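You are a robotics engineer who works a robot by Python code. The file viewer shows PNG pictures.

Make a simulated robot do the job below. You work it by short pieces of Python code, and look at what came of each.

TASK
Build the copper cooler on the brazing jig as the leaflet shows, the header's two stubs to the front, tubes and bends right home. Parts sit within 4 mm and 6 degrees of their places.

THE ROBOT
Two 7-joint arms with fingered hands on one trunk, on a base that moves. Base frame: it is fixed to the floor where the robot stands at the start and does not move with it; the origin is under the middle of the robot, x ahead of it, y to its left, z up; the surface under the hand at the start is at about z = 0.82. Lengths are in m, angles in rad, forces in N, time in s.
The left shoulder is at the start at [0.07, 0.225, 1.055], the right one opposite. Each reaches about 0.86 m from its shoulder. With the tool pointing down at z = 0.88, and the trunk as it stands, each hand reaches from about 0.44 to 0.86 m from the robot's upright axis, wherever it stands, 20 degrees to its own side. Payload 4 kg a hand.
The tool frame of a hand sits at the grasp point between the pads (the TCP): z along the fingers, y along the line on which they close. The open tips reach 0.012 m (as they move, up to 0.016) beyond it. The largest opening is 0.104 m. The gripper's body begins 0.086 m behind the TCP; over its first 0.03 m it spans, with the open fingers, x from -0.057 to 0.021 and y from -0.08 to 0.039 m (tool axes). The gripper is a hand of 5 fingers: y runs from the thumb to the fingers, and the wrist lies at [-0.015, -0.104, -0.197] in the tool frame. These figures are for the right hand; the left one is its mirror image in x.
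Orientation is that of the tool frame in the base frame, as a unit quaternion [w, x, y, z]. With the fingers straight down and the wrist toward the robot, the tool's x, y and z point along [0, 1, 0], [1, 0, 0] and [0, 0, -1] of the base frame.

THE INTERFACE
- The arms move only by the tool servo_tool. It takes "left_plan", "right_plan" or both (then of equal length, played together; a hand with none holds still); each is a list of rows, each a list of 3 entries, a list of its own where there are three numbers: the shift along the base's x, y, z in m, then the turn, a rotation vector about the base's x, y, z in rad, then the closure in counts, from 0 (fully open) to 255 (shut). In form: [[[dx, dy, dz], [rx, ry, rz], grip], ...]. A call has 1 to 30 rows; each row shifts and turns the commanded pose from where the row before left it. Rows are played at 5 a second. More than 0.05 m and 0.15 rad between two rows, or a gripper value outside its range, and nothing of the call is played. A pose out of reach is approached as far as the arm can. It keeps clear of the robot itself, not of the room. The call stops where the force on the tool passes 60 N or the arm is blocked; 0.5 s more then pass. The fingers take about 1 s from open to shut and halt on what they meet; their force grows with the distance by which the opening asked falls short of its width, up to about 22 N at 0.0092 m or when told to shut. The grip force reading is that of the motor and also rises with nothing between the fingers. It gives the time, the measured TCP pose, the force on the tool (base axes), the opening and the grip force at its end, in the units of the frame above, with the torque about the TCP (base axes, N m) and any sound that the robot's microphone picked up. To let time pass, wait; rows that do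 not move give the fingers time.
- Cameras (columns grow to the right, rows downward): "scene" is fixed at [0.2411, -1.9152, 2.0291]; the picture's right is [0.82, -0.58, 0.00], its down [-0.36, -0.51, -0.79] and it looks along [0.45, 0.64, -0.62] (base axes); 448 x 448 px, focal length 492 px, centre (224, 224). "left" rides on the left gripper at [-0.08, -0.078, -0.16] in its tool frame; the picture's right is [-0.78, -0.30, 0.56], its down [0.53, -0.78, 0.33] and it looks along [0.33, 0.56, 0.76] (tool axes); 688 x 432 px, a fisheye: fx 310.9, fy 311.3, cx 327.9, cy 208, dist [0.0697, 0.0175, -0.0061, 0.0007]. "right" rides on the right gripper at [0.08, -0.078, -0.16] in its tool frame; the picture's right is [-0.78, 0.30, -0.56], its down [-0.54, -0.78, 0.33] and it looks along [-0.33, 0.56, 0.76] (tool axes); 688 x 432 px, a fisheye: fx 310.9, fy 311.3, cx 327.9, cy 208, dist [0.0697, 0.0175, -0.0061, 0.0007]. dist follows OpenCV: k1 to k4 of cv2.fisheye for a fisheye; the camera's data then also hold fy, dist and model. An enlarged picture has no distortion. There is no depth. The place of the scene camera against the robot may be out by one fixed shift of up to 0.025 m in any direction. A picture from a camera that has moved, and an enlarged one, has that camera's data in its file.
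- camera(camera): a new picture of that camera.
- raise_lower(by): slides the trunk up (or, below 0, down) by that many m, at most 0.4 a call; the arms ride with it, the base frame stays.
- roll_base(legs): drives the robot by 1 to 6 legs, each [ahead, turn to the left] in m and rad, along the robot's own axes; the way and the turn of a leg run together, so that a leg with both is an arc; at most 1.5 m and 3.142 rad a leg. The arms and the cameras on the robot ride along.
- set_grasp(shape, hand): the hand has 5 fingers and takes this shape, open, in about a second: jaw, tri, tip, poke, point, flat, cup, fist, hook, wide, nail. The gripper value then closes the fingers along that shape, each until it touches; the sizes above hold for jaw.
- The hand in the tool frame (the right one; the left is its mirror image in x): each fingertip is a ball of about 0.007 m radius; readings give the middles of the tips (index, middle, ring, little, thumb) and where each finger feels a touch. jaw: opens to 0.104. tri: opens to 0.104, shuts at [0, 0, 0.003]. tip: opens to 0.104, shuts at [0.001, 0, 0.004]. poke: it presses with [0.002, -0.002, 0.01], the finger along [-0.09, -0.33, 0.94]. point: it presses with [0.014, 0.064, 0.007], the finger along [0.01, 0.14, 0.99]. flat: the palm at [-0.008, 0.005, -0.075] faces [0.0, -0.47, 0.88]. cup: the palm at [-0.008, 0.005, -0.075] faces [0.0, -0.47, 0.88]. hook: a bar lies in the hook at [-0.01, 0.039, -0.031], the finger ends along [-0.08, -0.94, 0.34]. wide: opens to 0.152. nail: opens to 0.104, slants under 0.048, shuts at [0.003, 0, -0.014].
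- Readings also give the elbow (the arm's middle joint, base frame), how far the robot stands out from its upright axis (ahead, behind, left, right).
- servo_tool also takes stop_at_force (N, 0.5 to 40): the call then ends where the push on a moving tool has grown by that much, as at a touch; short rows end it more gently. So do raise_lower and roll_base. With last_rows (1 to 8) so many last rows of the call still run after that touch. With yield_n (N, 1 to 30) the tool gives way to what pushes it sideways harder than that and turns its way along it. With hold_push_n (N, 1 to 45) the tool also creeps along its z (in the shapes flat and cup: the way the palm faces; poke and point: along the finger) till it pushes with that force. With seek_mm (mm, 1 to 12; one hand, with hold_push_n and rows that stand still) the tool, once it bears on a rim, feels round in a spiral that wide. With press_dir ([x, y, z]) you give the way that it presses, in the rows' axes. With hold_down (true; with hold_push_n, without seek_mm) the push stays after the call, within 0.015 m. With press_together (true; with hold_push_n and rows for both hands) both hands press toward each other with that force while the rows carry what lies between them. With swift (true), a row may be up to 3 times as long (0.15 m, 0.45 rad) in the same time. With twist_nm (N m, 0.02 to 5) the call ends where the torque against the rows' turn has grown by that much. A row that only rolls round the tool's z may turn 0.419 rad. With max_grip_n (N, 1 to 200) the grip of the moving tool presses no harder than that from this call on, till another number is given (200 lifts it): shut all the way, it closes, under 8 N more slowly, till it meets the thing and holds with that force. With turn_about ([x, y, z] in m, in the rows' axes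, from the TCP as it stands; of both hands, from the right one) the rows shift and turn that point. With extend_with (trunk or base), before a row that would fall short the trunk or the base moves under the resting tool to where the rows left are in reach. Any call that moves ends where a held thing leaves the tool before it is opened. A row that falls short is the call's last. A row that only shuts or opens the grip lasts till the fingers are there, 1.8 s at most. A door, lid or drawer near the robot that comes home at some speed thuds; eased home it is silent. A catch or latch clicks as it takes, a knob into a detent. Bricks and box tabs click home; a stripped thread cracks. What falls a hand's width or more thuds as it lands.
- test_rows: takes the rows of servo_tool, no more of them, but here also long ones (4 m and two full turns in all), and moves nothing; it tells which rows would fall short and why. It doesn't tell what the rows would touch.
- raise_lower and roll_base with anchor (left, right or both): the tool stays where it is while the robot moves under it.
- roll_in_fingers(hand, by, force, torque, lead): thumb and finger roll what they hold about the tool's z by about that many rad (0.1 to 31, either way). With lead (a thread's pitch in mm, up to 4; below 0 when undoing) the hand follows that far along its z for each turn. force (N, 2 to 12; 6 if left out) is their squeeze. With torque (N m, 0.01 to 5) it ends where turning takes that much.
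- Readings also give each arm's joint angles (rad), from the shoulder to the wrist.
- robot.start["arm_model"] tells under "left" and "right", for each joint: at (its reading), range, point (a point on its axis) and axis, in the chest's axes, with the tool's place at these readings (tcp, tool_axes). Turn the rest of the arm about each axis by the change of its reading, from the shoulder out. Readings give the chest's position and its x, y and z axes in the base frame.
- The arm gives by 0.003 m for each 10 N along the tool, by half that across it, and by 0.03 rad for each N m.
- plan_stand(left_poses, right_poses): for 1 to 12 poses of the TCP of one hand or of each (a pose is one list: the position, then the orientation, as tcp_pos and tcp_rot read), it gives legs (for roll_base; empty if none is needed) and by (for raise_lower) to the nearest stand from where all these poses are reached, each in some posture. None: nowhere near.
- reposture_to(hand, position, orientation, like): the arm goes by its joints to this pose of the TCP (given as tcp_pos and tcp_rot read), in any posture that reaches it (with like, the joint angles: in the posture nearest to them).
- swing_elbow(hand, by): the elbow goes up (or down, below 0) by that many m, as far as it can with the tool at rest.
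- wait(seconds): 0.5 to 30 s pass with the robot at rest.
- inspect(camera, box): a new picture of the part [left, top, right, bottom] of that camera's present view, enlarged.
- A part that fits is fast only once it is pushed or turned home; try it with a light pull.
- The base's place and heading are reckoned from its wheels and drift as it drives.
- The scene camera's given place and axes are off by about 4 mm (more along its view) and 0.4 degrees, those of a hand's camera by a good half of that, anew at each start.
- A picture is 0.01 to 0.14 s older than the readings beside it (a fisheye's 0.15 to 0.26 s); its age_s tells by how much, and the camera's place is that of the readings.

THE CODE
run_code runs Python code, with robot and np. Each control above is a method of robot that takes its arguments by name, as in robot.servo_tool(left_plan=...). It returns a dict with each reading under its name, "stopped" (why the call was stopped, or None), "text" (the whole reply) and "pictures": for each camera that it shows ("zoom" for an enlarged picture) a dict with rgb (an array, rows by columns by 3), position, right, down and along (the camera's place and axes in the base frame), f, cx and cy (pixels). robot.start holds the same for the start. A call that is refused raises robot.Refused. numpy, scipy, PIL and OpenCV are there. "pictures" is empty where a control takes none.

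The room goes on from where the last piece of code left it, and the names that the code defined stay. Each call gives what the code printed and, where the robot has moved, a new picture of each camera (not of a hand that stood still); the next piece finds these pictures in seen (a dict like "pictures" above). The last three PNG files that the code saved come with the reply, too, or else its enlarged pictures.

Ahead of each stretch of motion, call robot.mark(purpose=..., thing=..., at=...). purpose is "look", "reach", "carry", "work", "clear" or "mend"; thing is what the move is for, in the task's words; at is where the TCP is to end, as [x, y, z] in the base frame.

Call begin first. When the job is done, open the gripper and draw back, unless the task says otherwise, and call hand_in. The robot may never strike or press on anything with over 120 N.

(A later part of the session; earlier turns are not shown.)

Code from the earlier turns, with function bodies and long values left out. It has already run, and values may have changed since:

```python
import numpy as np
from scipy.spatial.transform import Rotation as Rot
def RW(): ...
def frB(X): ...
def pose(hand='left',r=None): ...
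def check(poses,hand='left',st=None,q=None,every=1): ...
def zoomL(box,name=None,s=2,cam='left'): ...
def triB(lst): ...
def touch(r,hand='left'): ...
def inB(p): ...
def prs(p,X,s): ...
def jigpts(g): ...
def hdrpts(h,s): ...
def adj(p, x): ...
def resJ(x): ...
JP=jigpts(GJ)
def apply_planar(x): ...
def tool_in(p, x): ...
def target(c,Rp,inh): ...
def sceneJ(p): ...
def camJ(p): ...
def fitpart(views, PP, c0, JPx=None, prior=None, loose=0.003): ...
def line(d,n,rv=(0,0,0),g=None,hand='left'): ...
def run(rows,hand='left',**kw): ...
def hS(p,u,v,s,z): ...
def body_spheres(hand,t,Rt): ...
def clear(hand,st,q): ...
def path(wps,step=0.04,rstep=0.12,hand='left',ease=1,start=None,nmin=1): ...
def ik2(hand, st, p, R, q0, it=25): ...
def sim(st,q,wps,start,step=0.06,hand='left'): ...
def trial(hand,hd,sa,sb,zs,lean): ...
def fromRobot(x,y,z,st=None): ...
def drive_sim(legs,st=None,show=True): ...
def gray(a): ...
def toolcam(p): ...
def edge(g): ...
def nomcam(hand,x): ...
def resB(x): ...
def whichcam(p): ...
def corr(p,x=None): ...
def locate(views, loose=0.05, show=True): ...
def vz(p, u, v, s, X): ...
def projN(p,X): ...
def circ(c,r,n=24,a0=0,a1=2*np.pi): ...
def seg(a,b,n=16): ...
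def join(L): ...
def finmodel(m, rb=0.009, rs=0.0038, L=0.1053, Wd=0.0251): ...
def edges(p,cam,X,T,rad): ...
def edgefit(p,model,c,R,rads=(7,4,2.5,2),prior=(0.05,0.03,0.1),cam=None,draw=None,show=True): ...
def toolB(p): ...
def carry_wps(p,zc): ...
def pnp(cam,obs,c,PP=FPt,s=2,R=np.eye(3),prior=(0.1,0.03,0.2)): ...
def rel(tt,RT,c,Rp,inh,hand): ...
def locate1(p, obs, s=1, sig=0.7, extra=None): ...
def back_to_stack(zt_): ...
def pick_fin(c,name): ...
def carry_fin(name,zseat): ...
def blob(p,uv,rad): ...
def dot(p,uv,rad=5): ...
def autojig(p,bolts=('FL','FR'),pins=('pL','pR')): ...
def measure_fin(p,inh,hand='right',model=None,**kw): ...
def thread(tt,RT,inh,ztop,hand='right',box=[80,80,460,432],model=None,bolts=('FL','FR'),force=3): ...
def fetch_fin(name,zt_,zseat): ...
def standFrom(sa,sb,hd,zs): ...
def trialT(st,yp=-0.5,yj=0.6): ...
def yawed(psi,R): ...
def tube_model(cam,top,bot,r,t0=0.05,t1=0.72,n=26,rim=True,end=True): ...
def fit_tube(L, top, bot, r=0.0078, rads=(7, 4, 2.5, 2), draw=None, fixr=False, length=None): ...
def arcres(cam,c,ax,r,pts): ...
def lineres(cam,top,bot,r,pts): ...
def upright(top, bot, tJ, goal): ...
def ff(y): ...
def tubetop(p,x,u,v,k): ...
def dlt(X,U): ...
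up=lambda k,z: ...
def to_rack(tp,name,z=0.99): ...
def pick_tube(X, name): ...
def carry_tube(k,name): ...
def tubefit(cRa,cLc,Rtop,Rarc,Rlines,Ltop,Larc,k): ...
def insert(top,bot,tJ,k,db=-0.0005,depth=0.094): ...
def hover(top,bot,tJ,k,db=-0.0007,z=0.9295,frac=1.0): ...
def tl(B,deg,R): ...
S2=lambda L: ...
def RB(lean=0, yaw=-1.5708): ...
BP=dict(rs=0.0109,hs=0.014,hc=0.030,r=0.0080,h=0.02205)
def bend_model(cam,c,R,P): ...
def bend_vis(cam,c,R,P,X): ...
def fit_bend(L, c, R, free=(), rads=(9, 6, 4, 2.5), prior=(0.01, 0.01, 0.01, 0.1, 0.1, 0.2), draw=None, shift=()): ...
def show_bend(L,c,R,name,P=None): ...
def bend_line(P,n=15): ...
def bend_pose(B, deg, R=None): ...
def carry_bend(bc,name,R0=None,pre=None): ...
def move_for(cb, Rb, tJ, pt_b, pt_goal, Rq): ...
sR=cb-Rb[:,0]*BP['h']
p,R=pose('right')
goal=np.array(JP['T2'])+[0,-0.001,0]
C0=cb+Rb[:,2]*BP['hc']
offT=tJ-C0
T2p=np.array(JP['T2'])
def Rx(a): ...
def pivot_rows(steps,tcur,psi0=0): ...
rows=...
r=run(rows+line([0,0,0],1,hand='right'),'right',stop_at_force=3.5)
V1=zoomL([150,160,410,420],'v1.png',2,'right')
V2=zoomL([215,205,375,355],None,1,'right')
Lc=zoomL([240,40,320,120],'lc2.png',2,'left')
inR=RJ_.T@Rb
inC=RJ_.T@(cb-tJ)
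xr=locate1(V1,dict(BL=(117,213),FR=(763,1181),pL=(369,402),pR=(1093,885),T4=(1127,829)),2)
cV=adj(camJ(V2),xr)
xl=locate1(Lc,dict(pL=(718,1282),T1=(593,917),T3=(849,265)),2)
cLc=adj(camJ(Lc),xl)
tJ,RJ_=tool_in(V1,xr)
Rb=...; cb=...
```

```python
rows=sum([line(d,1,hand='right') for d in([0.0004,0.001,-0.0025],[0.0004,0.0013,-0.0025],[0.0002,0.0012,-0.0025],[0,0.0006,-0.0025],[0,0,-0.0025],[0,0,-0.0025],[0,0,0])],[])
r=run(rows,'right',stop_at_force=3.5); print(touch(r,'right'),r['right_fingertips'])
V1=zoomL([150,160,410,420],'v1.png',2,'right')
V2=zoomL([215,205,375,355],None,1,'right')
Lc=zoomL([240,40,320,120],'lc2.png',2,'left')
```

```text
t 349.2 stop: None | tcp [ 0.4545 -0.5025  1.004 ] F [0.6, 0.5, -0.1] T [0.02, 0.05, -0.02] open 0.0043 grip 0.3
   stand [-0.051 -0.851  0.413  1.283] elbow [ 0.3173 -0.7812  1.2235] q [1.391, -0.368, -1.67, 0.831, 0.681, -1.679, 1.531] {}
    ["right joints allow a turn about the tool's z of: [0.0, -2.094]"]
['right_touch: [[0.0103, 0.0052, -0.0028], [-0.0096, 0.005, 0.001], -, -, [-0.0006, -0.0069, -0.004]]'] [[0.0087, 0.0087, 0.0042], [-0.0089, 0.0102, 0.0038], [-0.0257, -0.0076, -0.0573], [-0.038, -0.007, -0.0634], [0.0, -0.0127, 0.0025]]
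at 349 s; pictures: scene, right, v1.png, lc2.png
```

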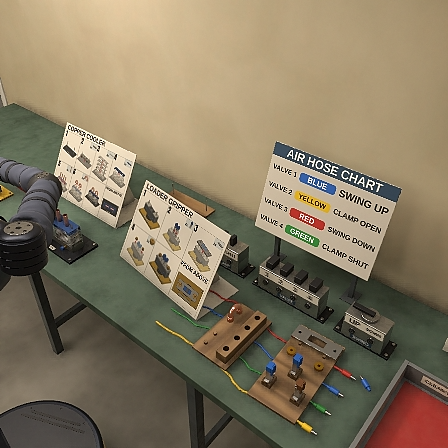

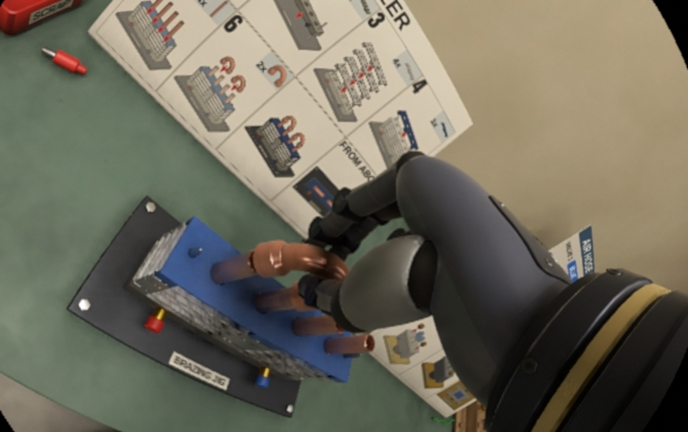

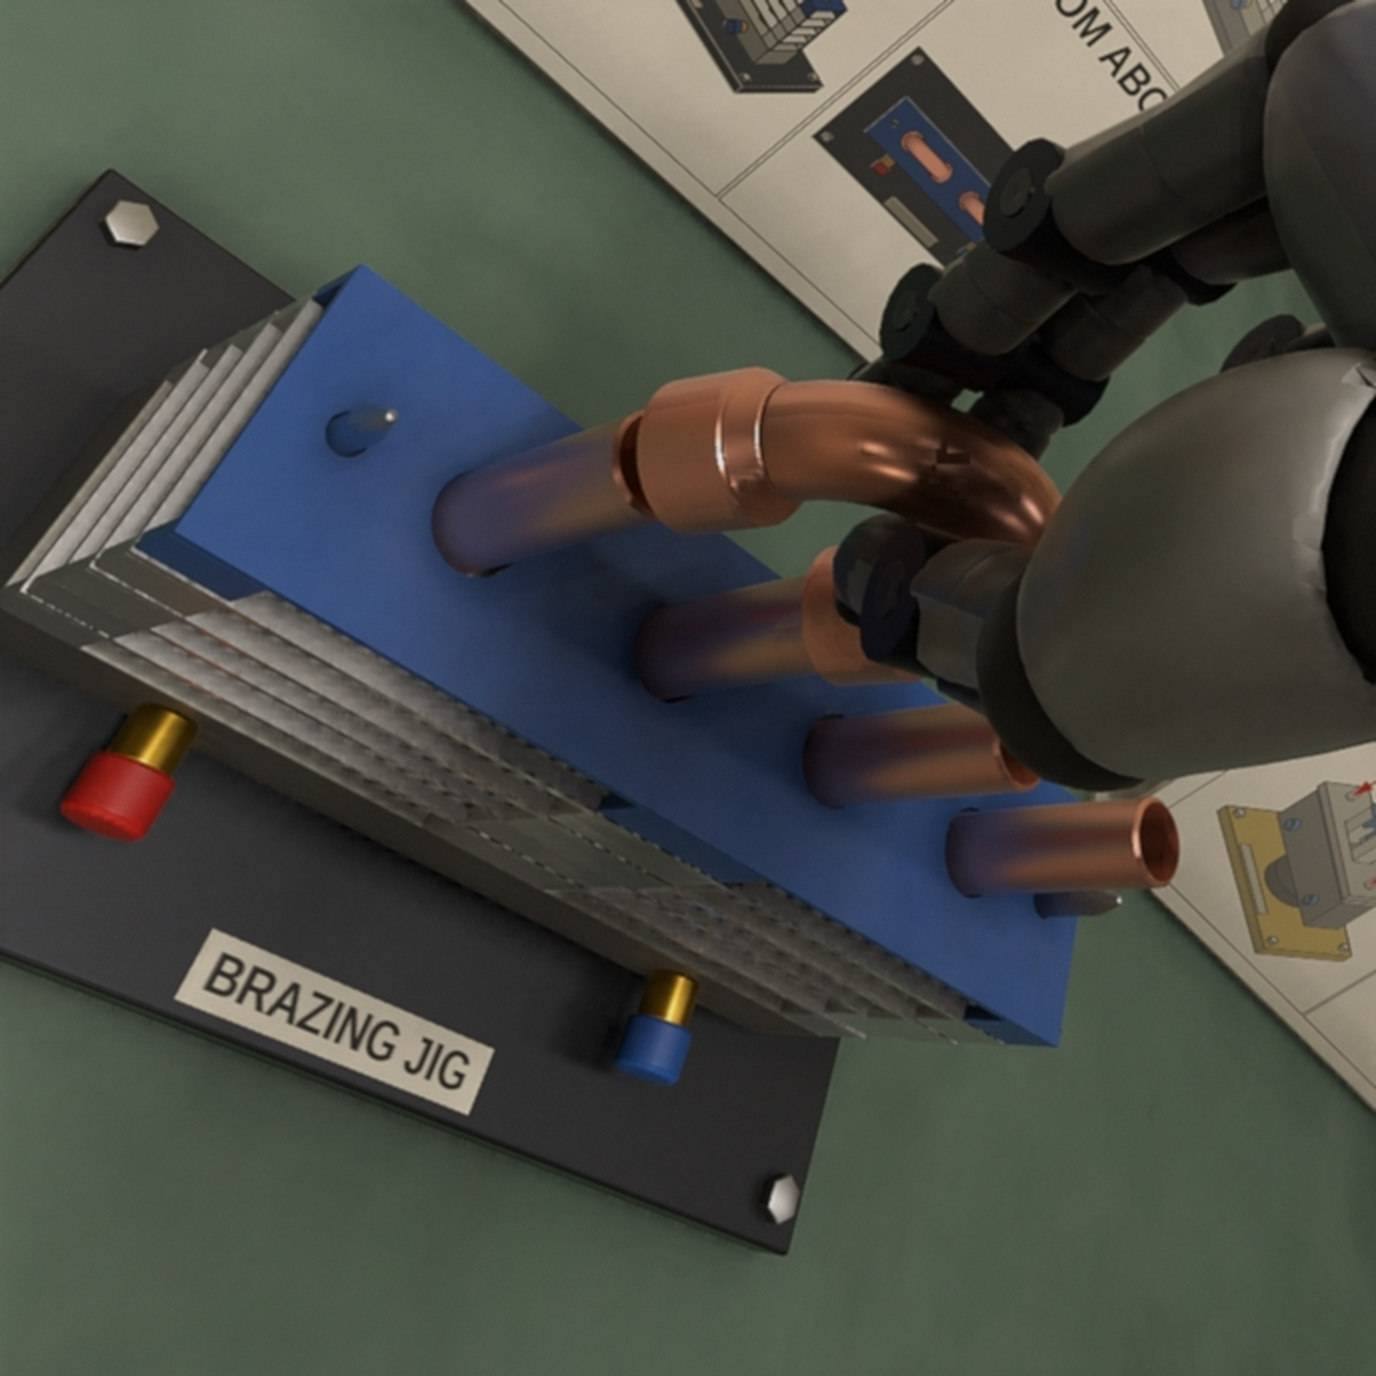

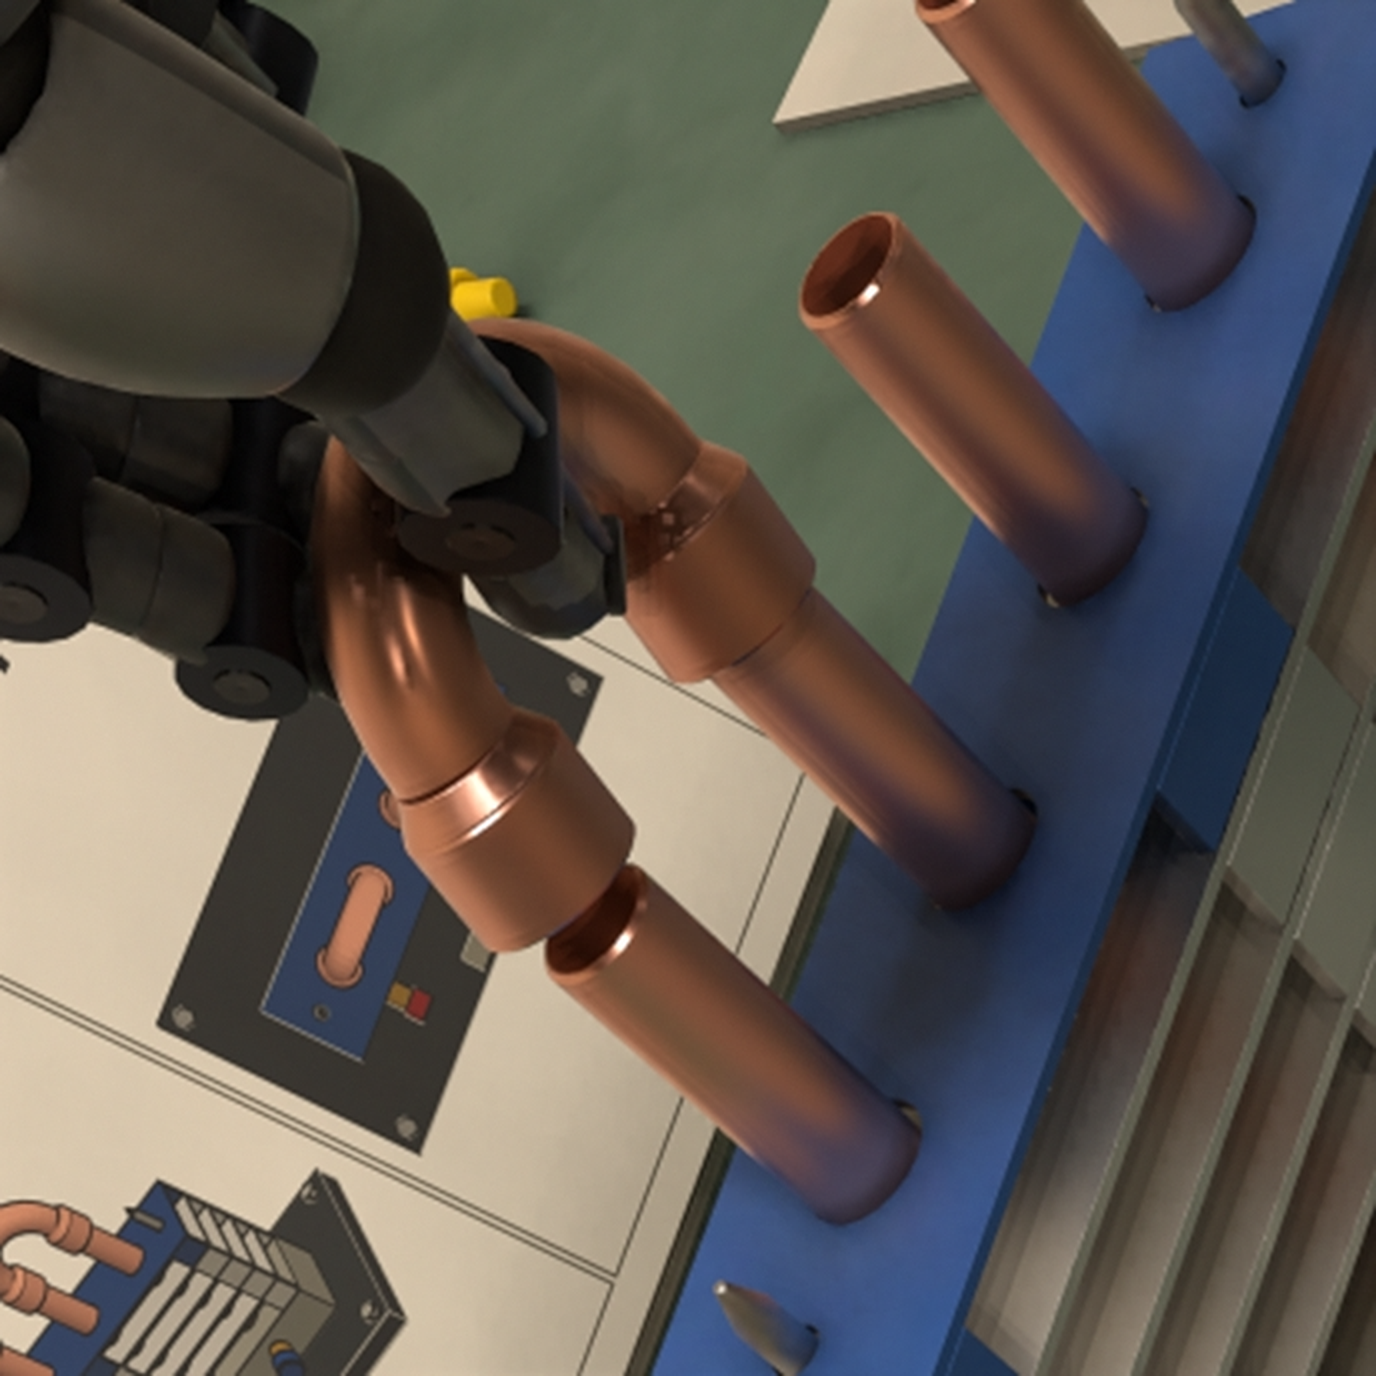

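```python
print(rows); print(r['text'])
print(robot.test_rows(right_plan=line([0,0.001,-0.012],4,hand='right'))['text'][:600])
```

```text
[[[0.0001146839059448712, 0.0010709097075464525, -0.0025000000000000005], [0.0, 0.0, 0.0], 233], [[3.355977394304977e-05, 0.0013597329670096596, -0.0025000000000000005], [0.0, 0.0, 0.0], 233], [[-0.0001319476883651478, 0.0012093757925207094, -0.0025000000000000005], [0.0, 0.0, 0.0], 233], [[-0.00016224826400364296, 0.0005776465189264142, -0.0025000000000000005], [0.0, 0.0, 0.0], 233], [[0.0, 0.0, -0.0025000000000000005], [0.0, 0.0, 0.0], 233], [[0.0, 0.0, -0.0025000000000000005], [0.0, 0.0, 0.0], 233], [[0.0, 0.0, 0.0], [0.0, 0.0, 0.0], 233]]
clock: 349.2
left_tcp_pos: [0.2076, -0.19, 1.0798]
left_tcp_rot: [0.001, 0.878, 0.478, 0.0]
left_contact_force: [0.4, -0.6, -0.5]
left_wrist_torque: [0.01, -0.02, -0.01]
left_opening: 0.0742
left_finger_force: 0.1
left_shape: tri
left_fingertips: [[-0.0083, 0.0435, 0.003], [0.0092, 0.0429, 0.0039], [0.0247, -0.007, -0.0555], [0.0363, -0.0086, -0.0621], [0.0009, -0.0438, 0.0035]]
left_joint angles: [1.246, 1.489, -1.236, 1.457, 2.173, -1.414, -1.342]
left_elbow: [-0.0924, -0.3421, 1.274]
right_tcp_pos: [0.5634, -0.3715, 1.004]
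right_tcp_rot: [0.14, 0.589, 0.796, -0.013]
right_contact_force: [0.6, 0.5, -0.1]
right_wrist_torque: [0.02, 0.05, -0.02]
right_opening: 0.0043
right_finger_force: 0.3
right_shape: tri
right_fingertips: [[0.0087, 0.0087, 0.0042], [-0.0089, 0.0102, 0.0038], [-0.0257, -0.0076, -0.0573], [-0.038, -0.007, -0.0634], [0.0, -0.0127, 0.0025]]
right_touch: [[0.0103, 0.0052, -0.0028], [-0.0096, 0.005, 0.001], -, -, [-0.0006, -0.0069, -0.004]]
right_joint angles: [1.391, -0.368, -1.67, 0.831, 0.681, -1.679, 1.531]
right_elbow: [0.5067, -0.6769, 1.2235]
right joints allow a turn about the tool's z of: [0.0, -2.094]
trunk travel left (down, up): [-0.777, 0.163]
robot x, y, heading: [0.1705, -0.8435, 0.687]
stands out: [0.647, 0.27, 0.64, 0.308]
chest position: [0.1694, -0.8409, 1.2831]
chest axes: [[0.7733, 0.634, -0.0002], [-0.634, 0.7733, -0.0003], [0.0, 0.0004, 1.0]]
right hand would fall short: row 2, 3, 4 (row 2: the arm would meet the robot's body; short by 0.003 m and 0.0 rad; the last pose is in reach with the trunk moved by -0.1 m; with extend_with the robot looks for a place from which the rows are in reach)
right fingertips at the last pose, as now bent (base frame): [[0.569, -0.361, 0.987], [0.575, -0.377, 0.992], [0.551, -0.386, 1.052], [0.552, -0.397, 1.06], [0.552, -0.376, 0.987]]
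at 349 s; pictures: scene
```

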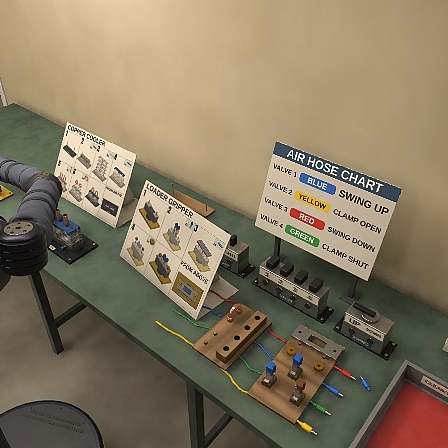

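```python
inR=RJ_.T@Rb; inC=RJ_.T@(cb-tJ)
xr=locate1(V1,dict(BL=(131,223),FR=(783,1198),pL=(391,416),pR=(1118,901),T4=(1156,842)),2); cV=adj(camJ(V2),xr)
xl=locate1(Lc,dict(pL=(721,1289),T3=(852,271)),2); cLc=adj(camJ(Lc),xl)
tJ,RJ_=tool_in(V1,xr)
cb,Rb,_=fit_bend([(V2,cV),(Lc,cLc)],tJ+RJ_@inC,RJ_@inR,rads=(12,8,5,3.5,2.5),prior=(0.005,0.005,0.005,0.2,0.2,0.2),draw='bf4.png')
print(Rb); print('sockets',cb+Rb[:,0]*BP['h'],cb-Rb[:,0]*BP['h']); print('arc centre',cb+Rb[:,2]*BP['hc'],RJ_.T@(cb+Rb[:,2]*BP['hc']-tJ),tJ)
for dg in(2,4,6):
    print(dg,robot.test_rows(right_plan=line([0,0.002,-0.012],4,[np.radians(dg),0,0],hand='right'))['text'].split('\n')[0][:200])
print(robot.test_rows(right_plan=line([0,0.002,0],1,[np.radians(2),0,0],hand='right'))['text'].split('\n')[0][:200])
```

```text
cam corr [ 0.0003 -0.0012 -0.0005  0.0005 -0.0019  0.0019] [ 0.2 -0.2  0.  -0.3 -0.2  0.2 -0.2 -0.3  0.2  0.5]
  cam corr [-0.0005  0.0021 -0.0004  0.0004  0.0009  0.0016] [ 0.4  0.1 -0.4  0. ]
bend c [ 0.4505 -0.5004  0.9749] rot [ 0.206 -0.139  1.572] {} [] n [56, 72] med 0.35
[[-0.0034 -0.9991  0.0432]
 [ 0.9759 -0.0127 -0.218 ]
 [ 0.2183  0.0414  0.975 ]]
sockets [ 0.4504 -0.4789  0.9797] [ 0.4506 -0.5219  0.9701]
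arc centre [ 0.4512 -0.5042  0.992 ] [ 0.0022 -0.0054  0.0107] [ 0.455  -0.5036  1.0037]
2 every row is in reach
4 every row is in reach
6 every row is in reach
every row is in reach
at 349 s; pictures: scene, bf4.png
```

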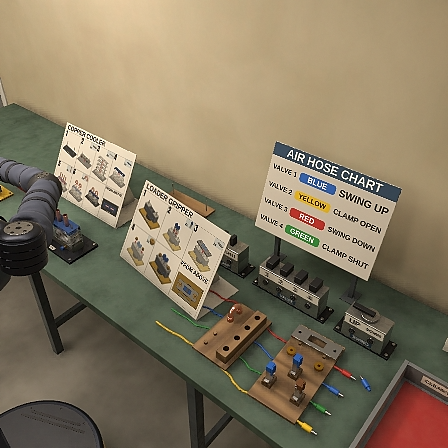

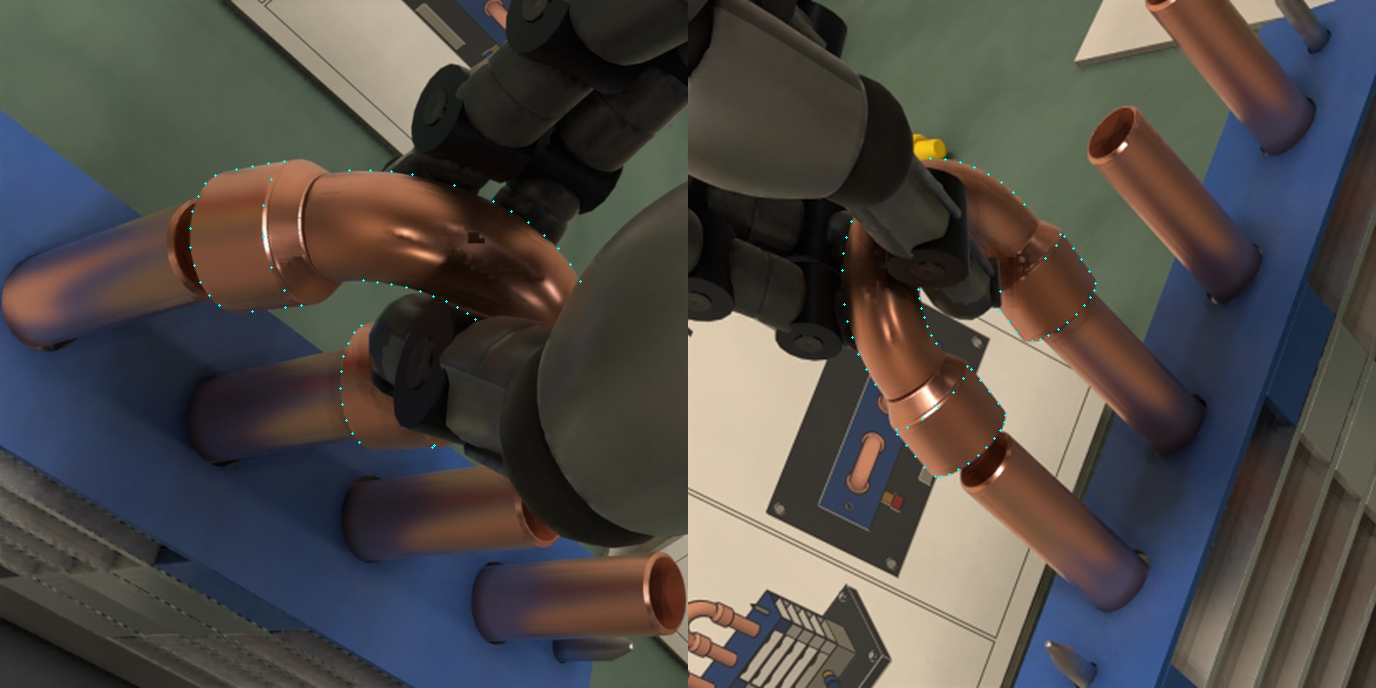

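```python
rows=line([-0.0005,0.002,-0.006],3,[np.radians(2),0,0],hand='right')+line([0,0,-0.007],3,[np.radians(1.5),0,0],hand='right')+line([0,0,0],1,hand='right')
print(robot.test_rows(right_plan=rows)['text'].split('\n')[0][:200])
r=run(rows,'right',stop_at_force=3.5); print(touch(r,'right'),r['right_fingertips'])
V1=zoomL([150,160,410,420],'v1.png',2,'right')
V2=zoomL([215,205,375,355],None,1,'right')
Lc=zoomL([240,40,320,120],'lc2.png',2,'left')
```

```text
every row is in reach
t 350.8 stop: None | tcp [ 0.4523 -0.4997  0.9916] F [0.4, -0.6, -0.3] T [-0.02, 0.02, -0.03] open 0.0048 grip 0.6
   stand [-0.051 -0.851  0.413  1.283] elbow [ 0.3231 -0.7899  1.2168] q [1.365, -0.333, -1.67, 0.883, 0.653, -1.649, 1.597] {}
    ["right joints allow a turn about the tool's z of: [0.0, -2.269]"]
['right_touch: [-, -, -, -, [0.001, -0.0069, -0.0051]]'] [[0.0087, 0.0087, 0.0042], [-0.0089, 0.0102, 0.0038], [-0.0257, -0.0076, -0.0573], [-0.038, -0.007, -0.0634], [-0.0006, -0.0109, 0.0032]]
at 351 s; pictures: scene, right, v1.png, lc2.png
```

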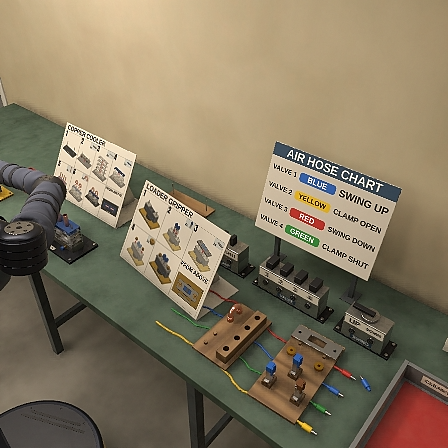

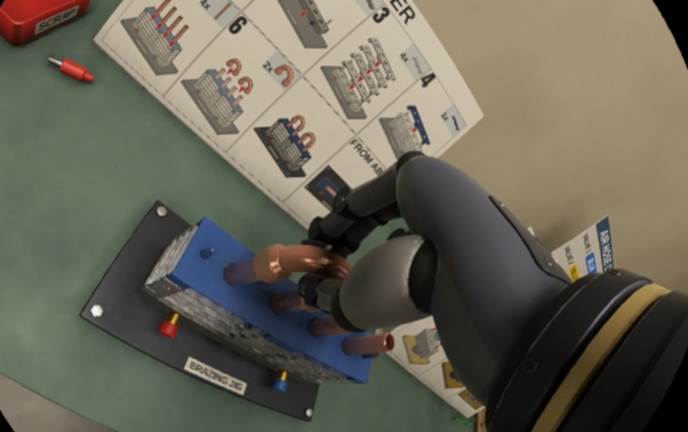

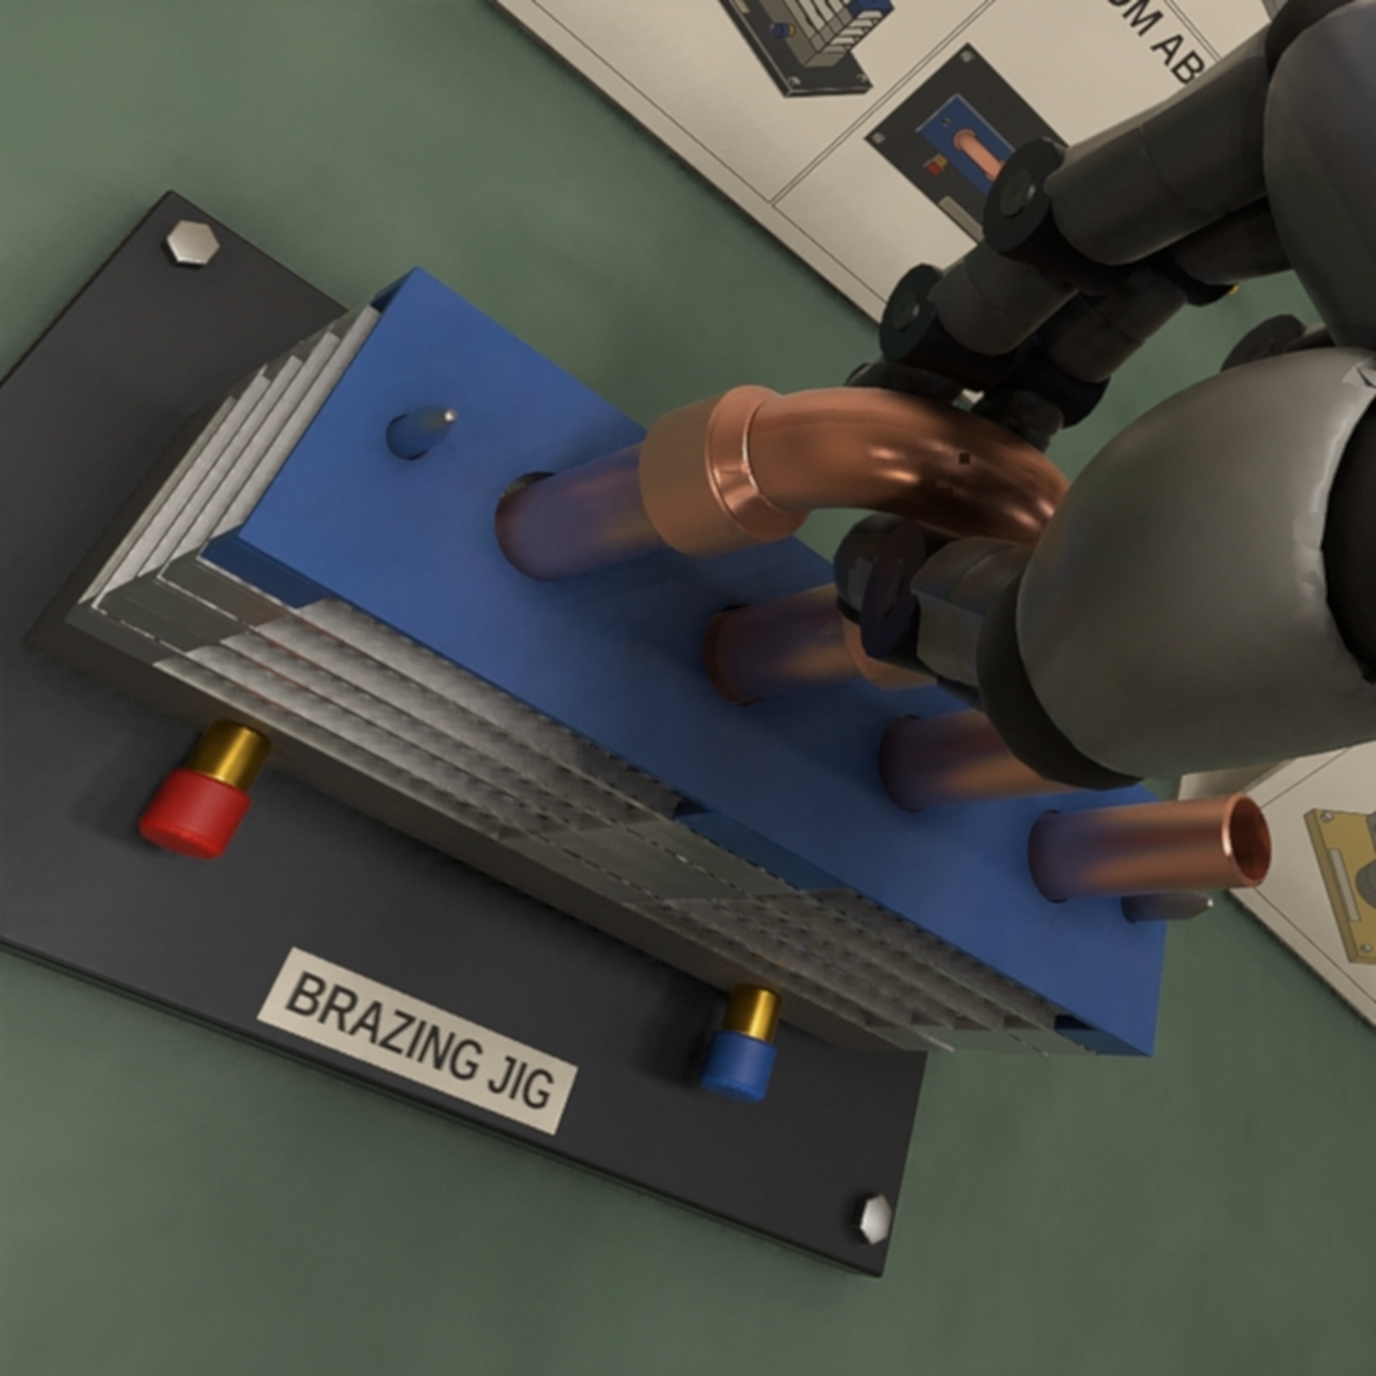

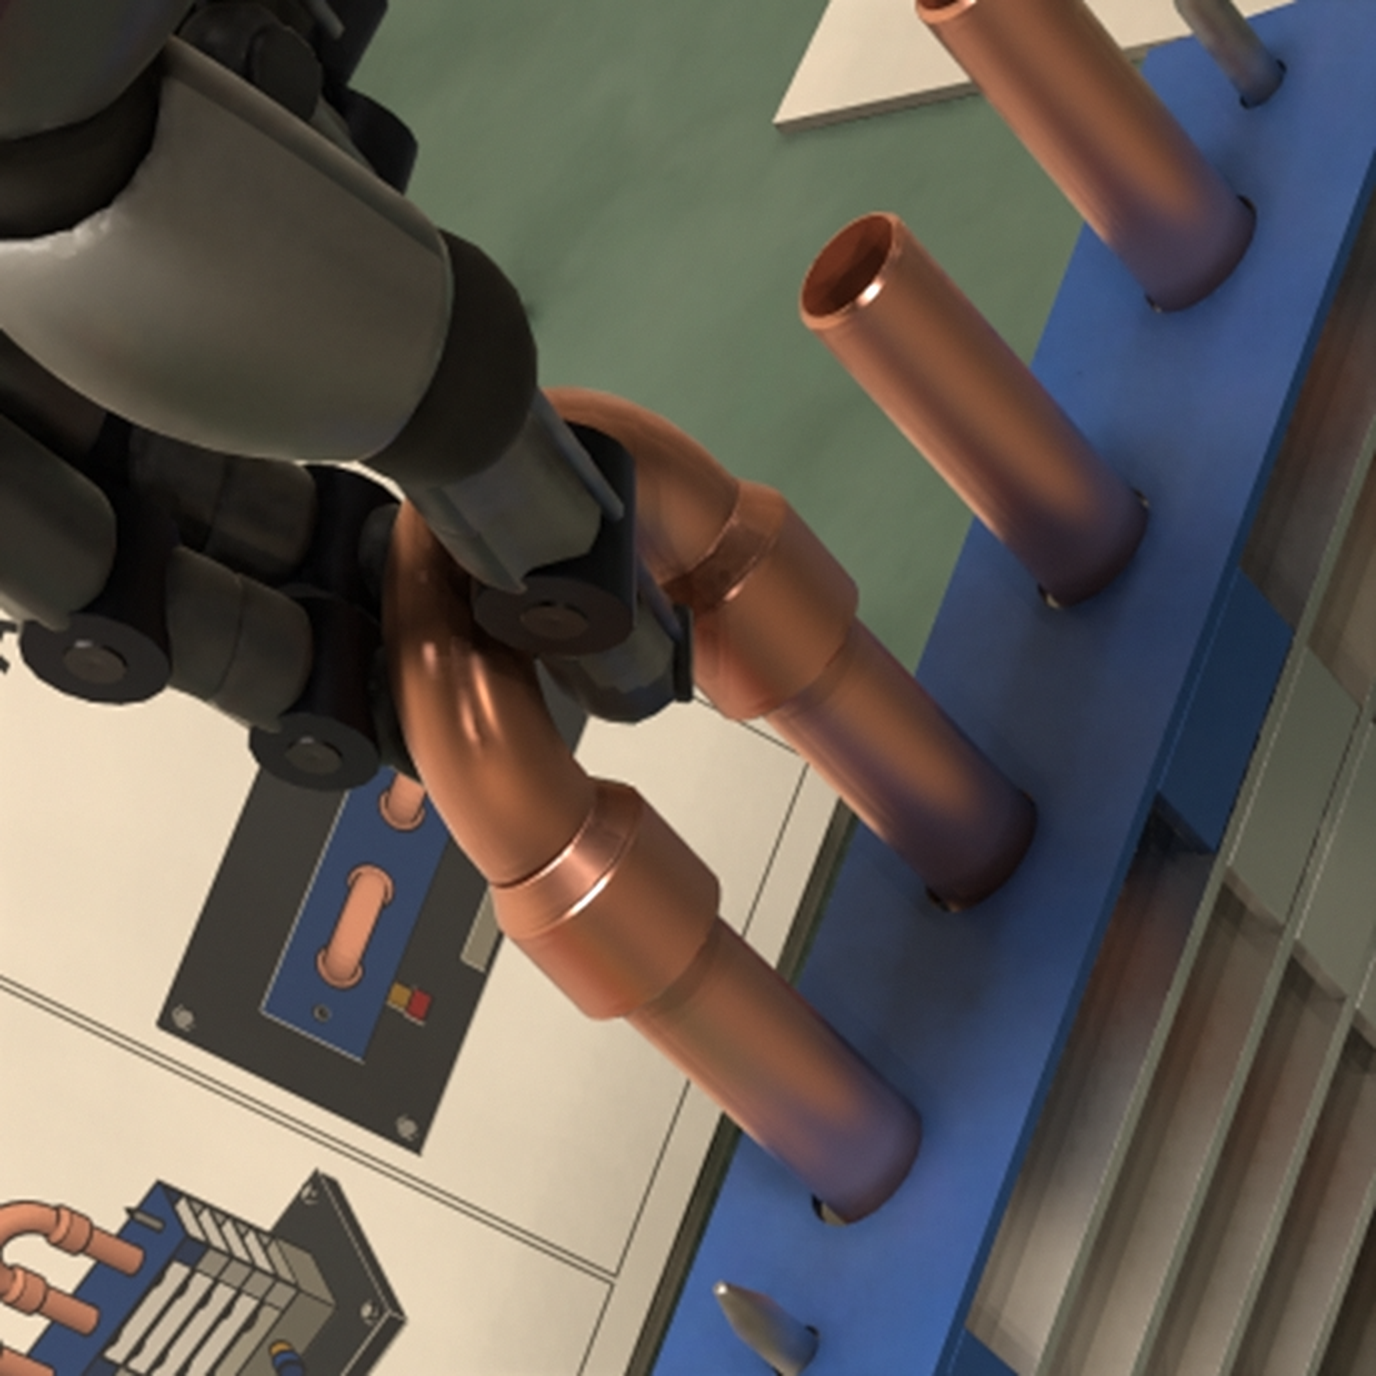

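```python
xr=locate1(V1,dict(BL=(192,243),FR=(875,1217),pL=(450,416),pR=(1209,903),T4=(1245,841)),2); cV=adj(camJ(V2),xr); cLc=adj(camJ(Lc),xl)
tJ,RJ_=tool_in(V1,xr); RZ=Rot.from_euler('z',np.pi/2).as_matrix()
cb,Rb,_=fit_bend([(V2,cV),(Lc,cLc)],[0.45,-0.5015,0.9645],Rx(0.08)@RZ,rads=(14,10,7,5,3.5,2.5),prior=(0.005,0.005,0.005,0.2,0.2,0.2),draw='bf.png')
print(Rb); print('sockets',cb+Rb[:,0]*BP['h'],cb-Rb[:,0]*BP['h'],tJ)
Z7=zoomL([246,105,322,181],'z7.png',2,'right')
```

```text
cam corr [-0.     -0.0012  0.0011 -0.0013 -0.0005  0.0024] [ 0.2 -0.2  0.1  0.2 -0.3  0.3 -0.7 -0.1  0.8 -0.3]
bend c [ 0.4499 -0.5019  0.9651] rot [ 0.106 -0.057  1.62 ] {} [] n [48, 73] med 0.32
[[-0.0496 -0.9982  0.0337]
 [ 0.9934 -0.0528 -0.1018]
 [ 0.1033  0.0284  0.9942]]
sockets [ 0.4488 -0.48    0.9674] [ 0.451  -0.5238  0.9628] [ 0.4522 -0.5011  0.9929]
at 351 s; pictures: bf.png, z7.png
```

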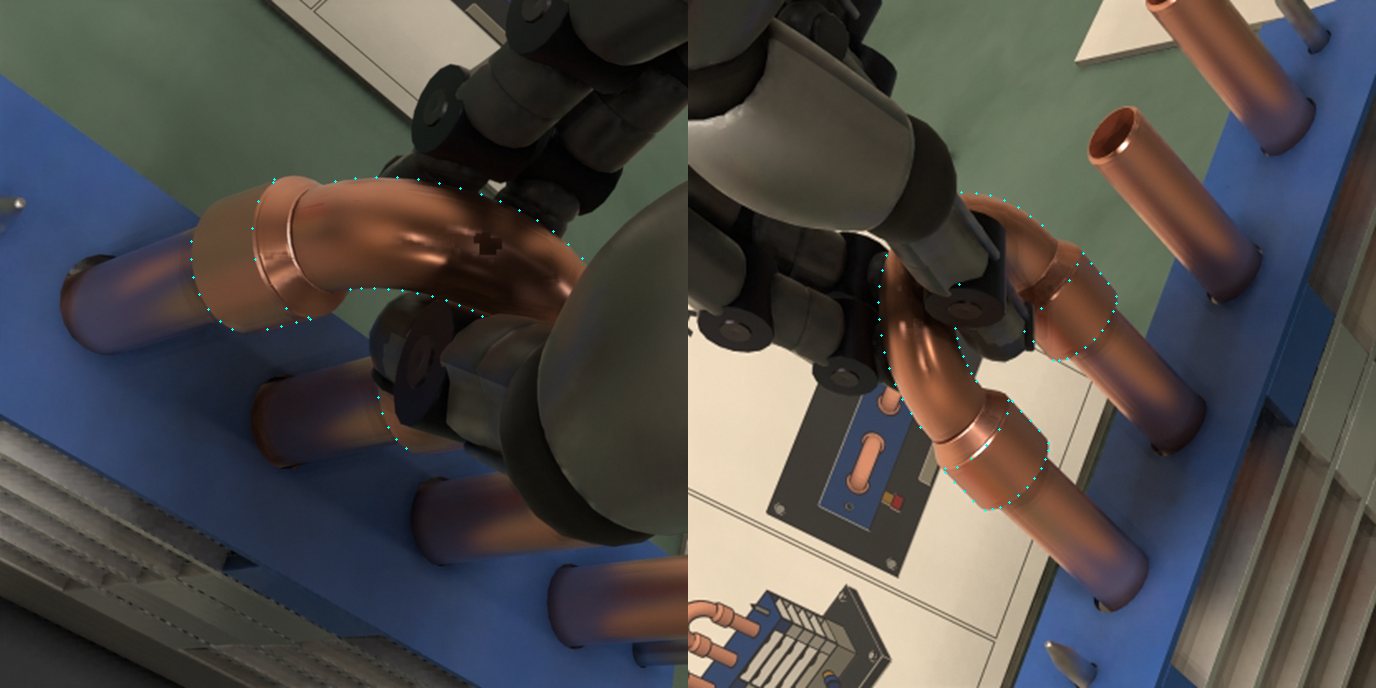

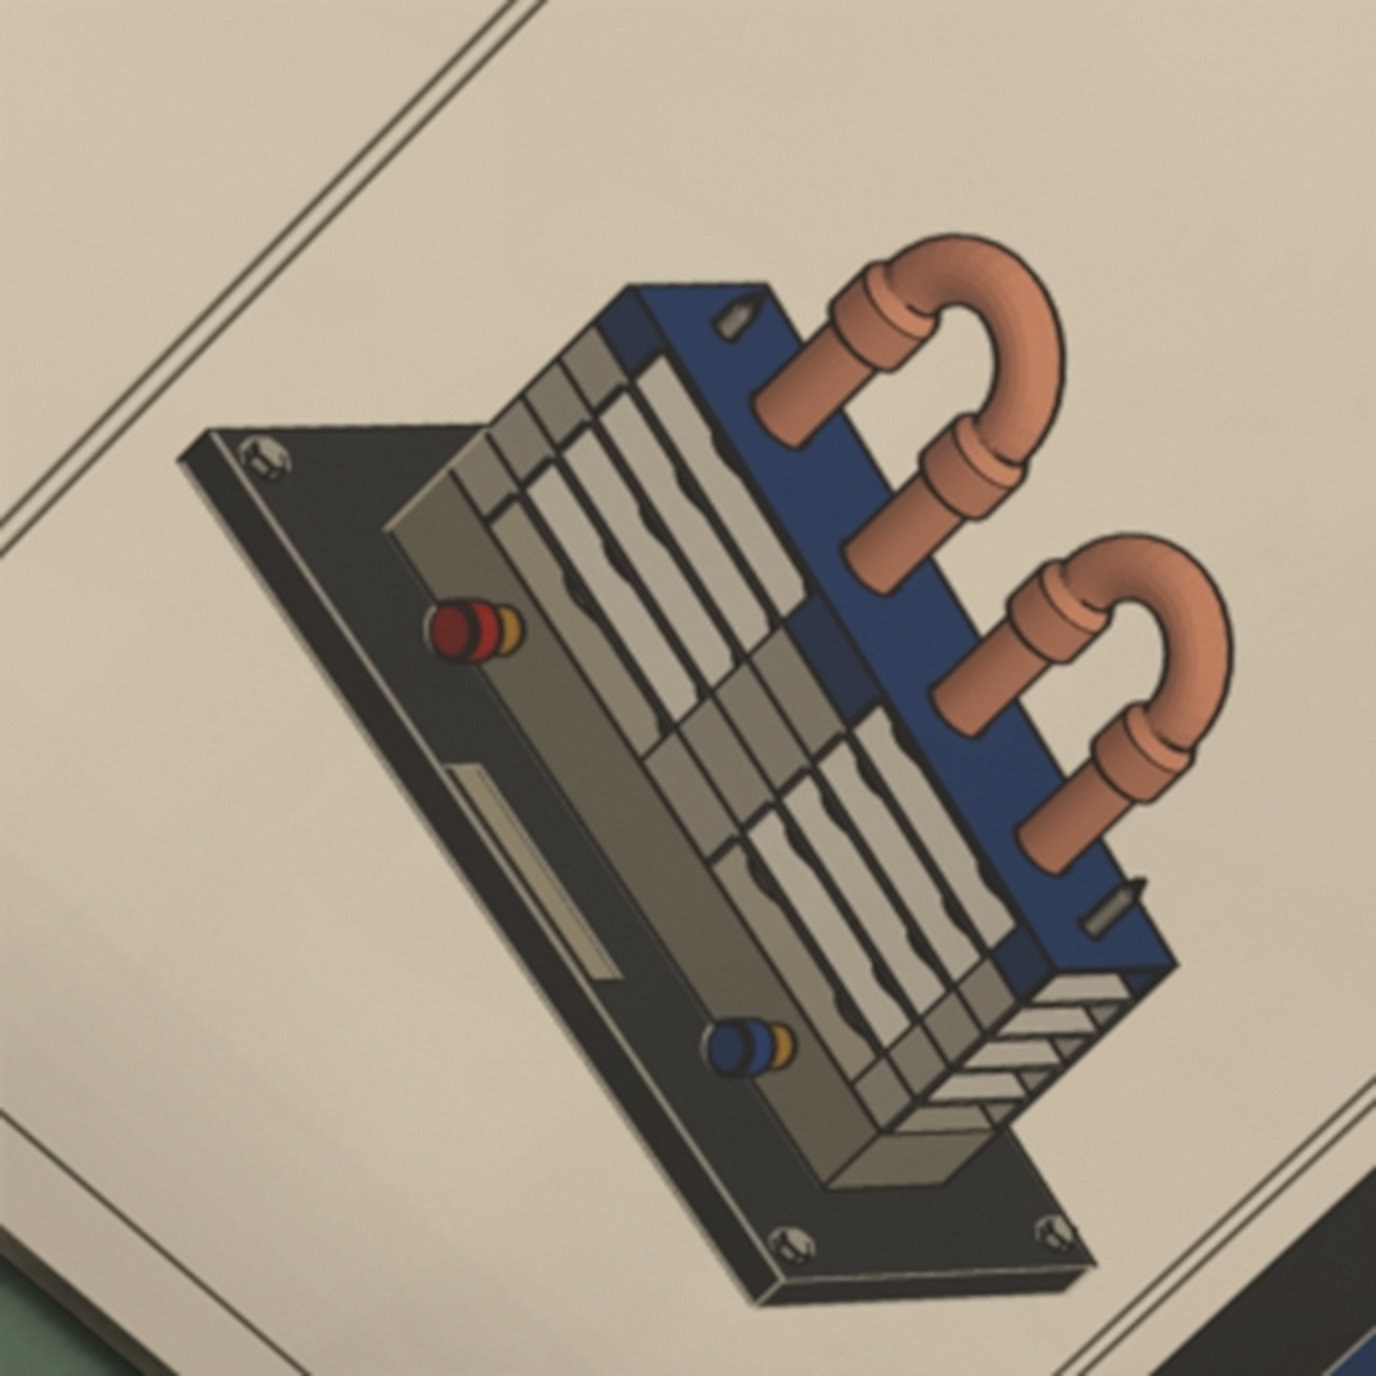

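```python
print(RZ, xl)
pl=zoomL([235,10,355,130],'l.png',2,'left')
pr=zoomL([150,160,410,420],'r.png',2,'right')
```

```text
[[ 0. -1.  0.]
 [ 1.  0.  0.]
 [ 0.  0.  1.]] [-0.0005  0.0021 -0.0004  0.0004  0.0009  0.0016]
at 351 s; pictures: l.png, r.png
```

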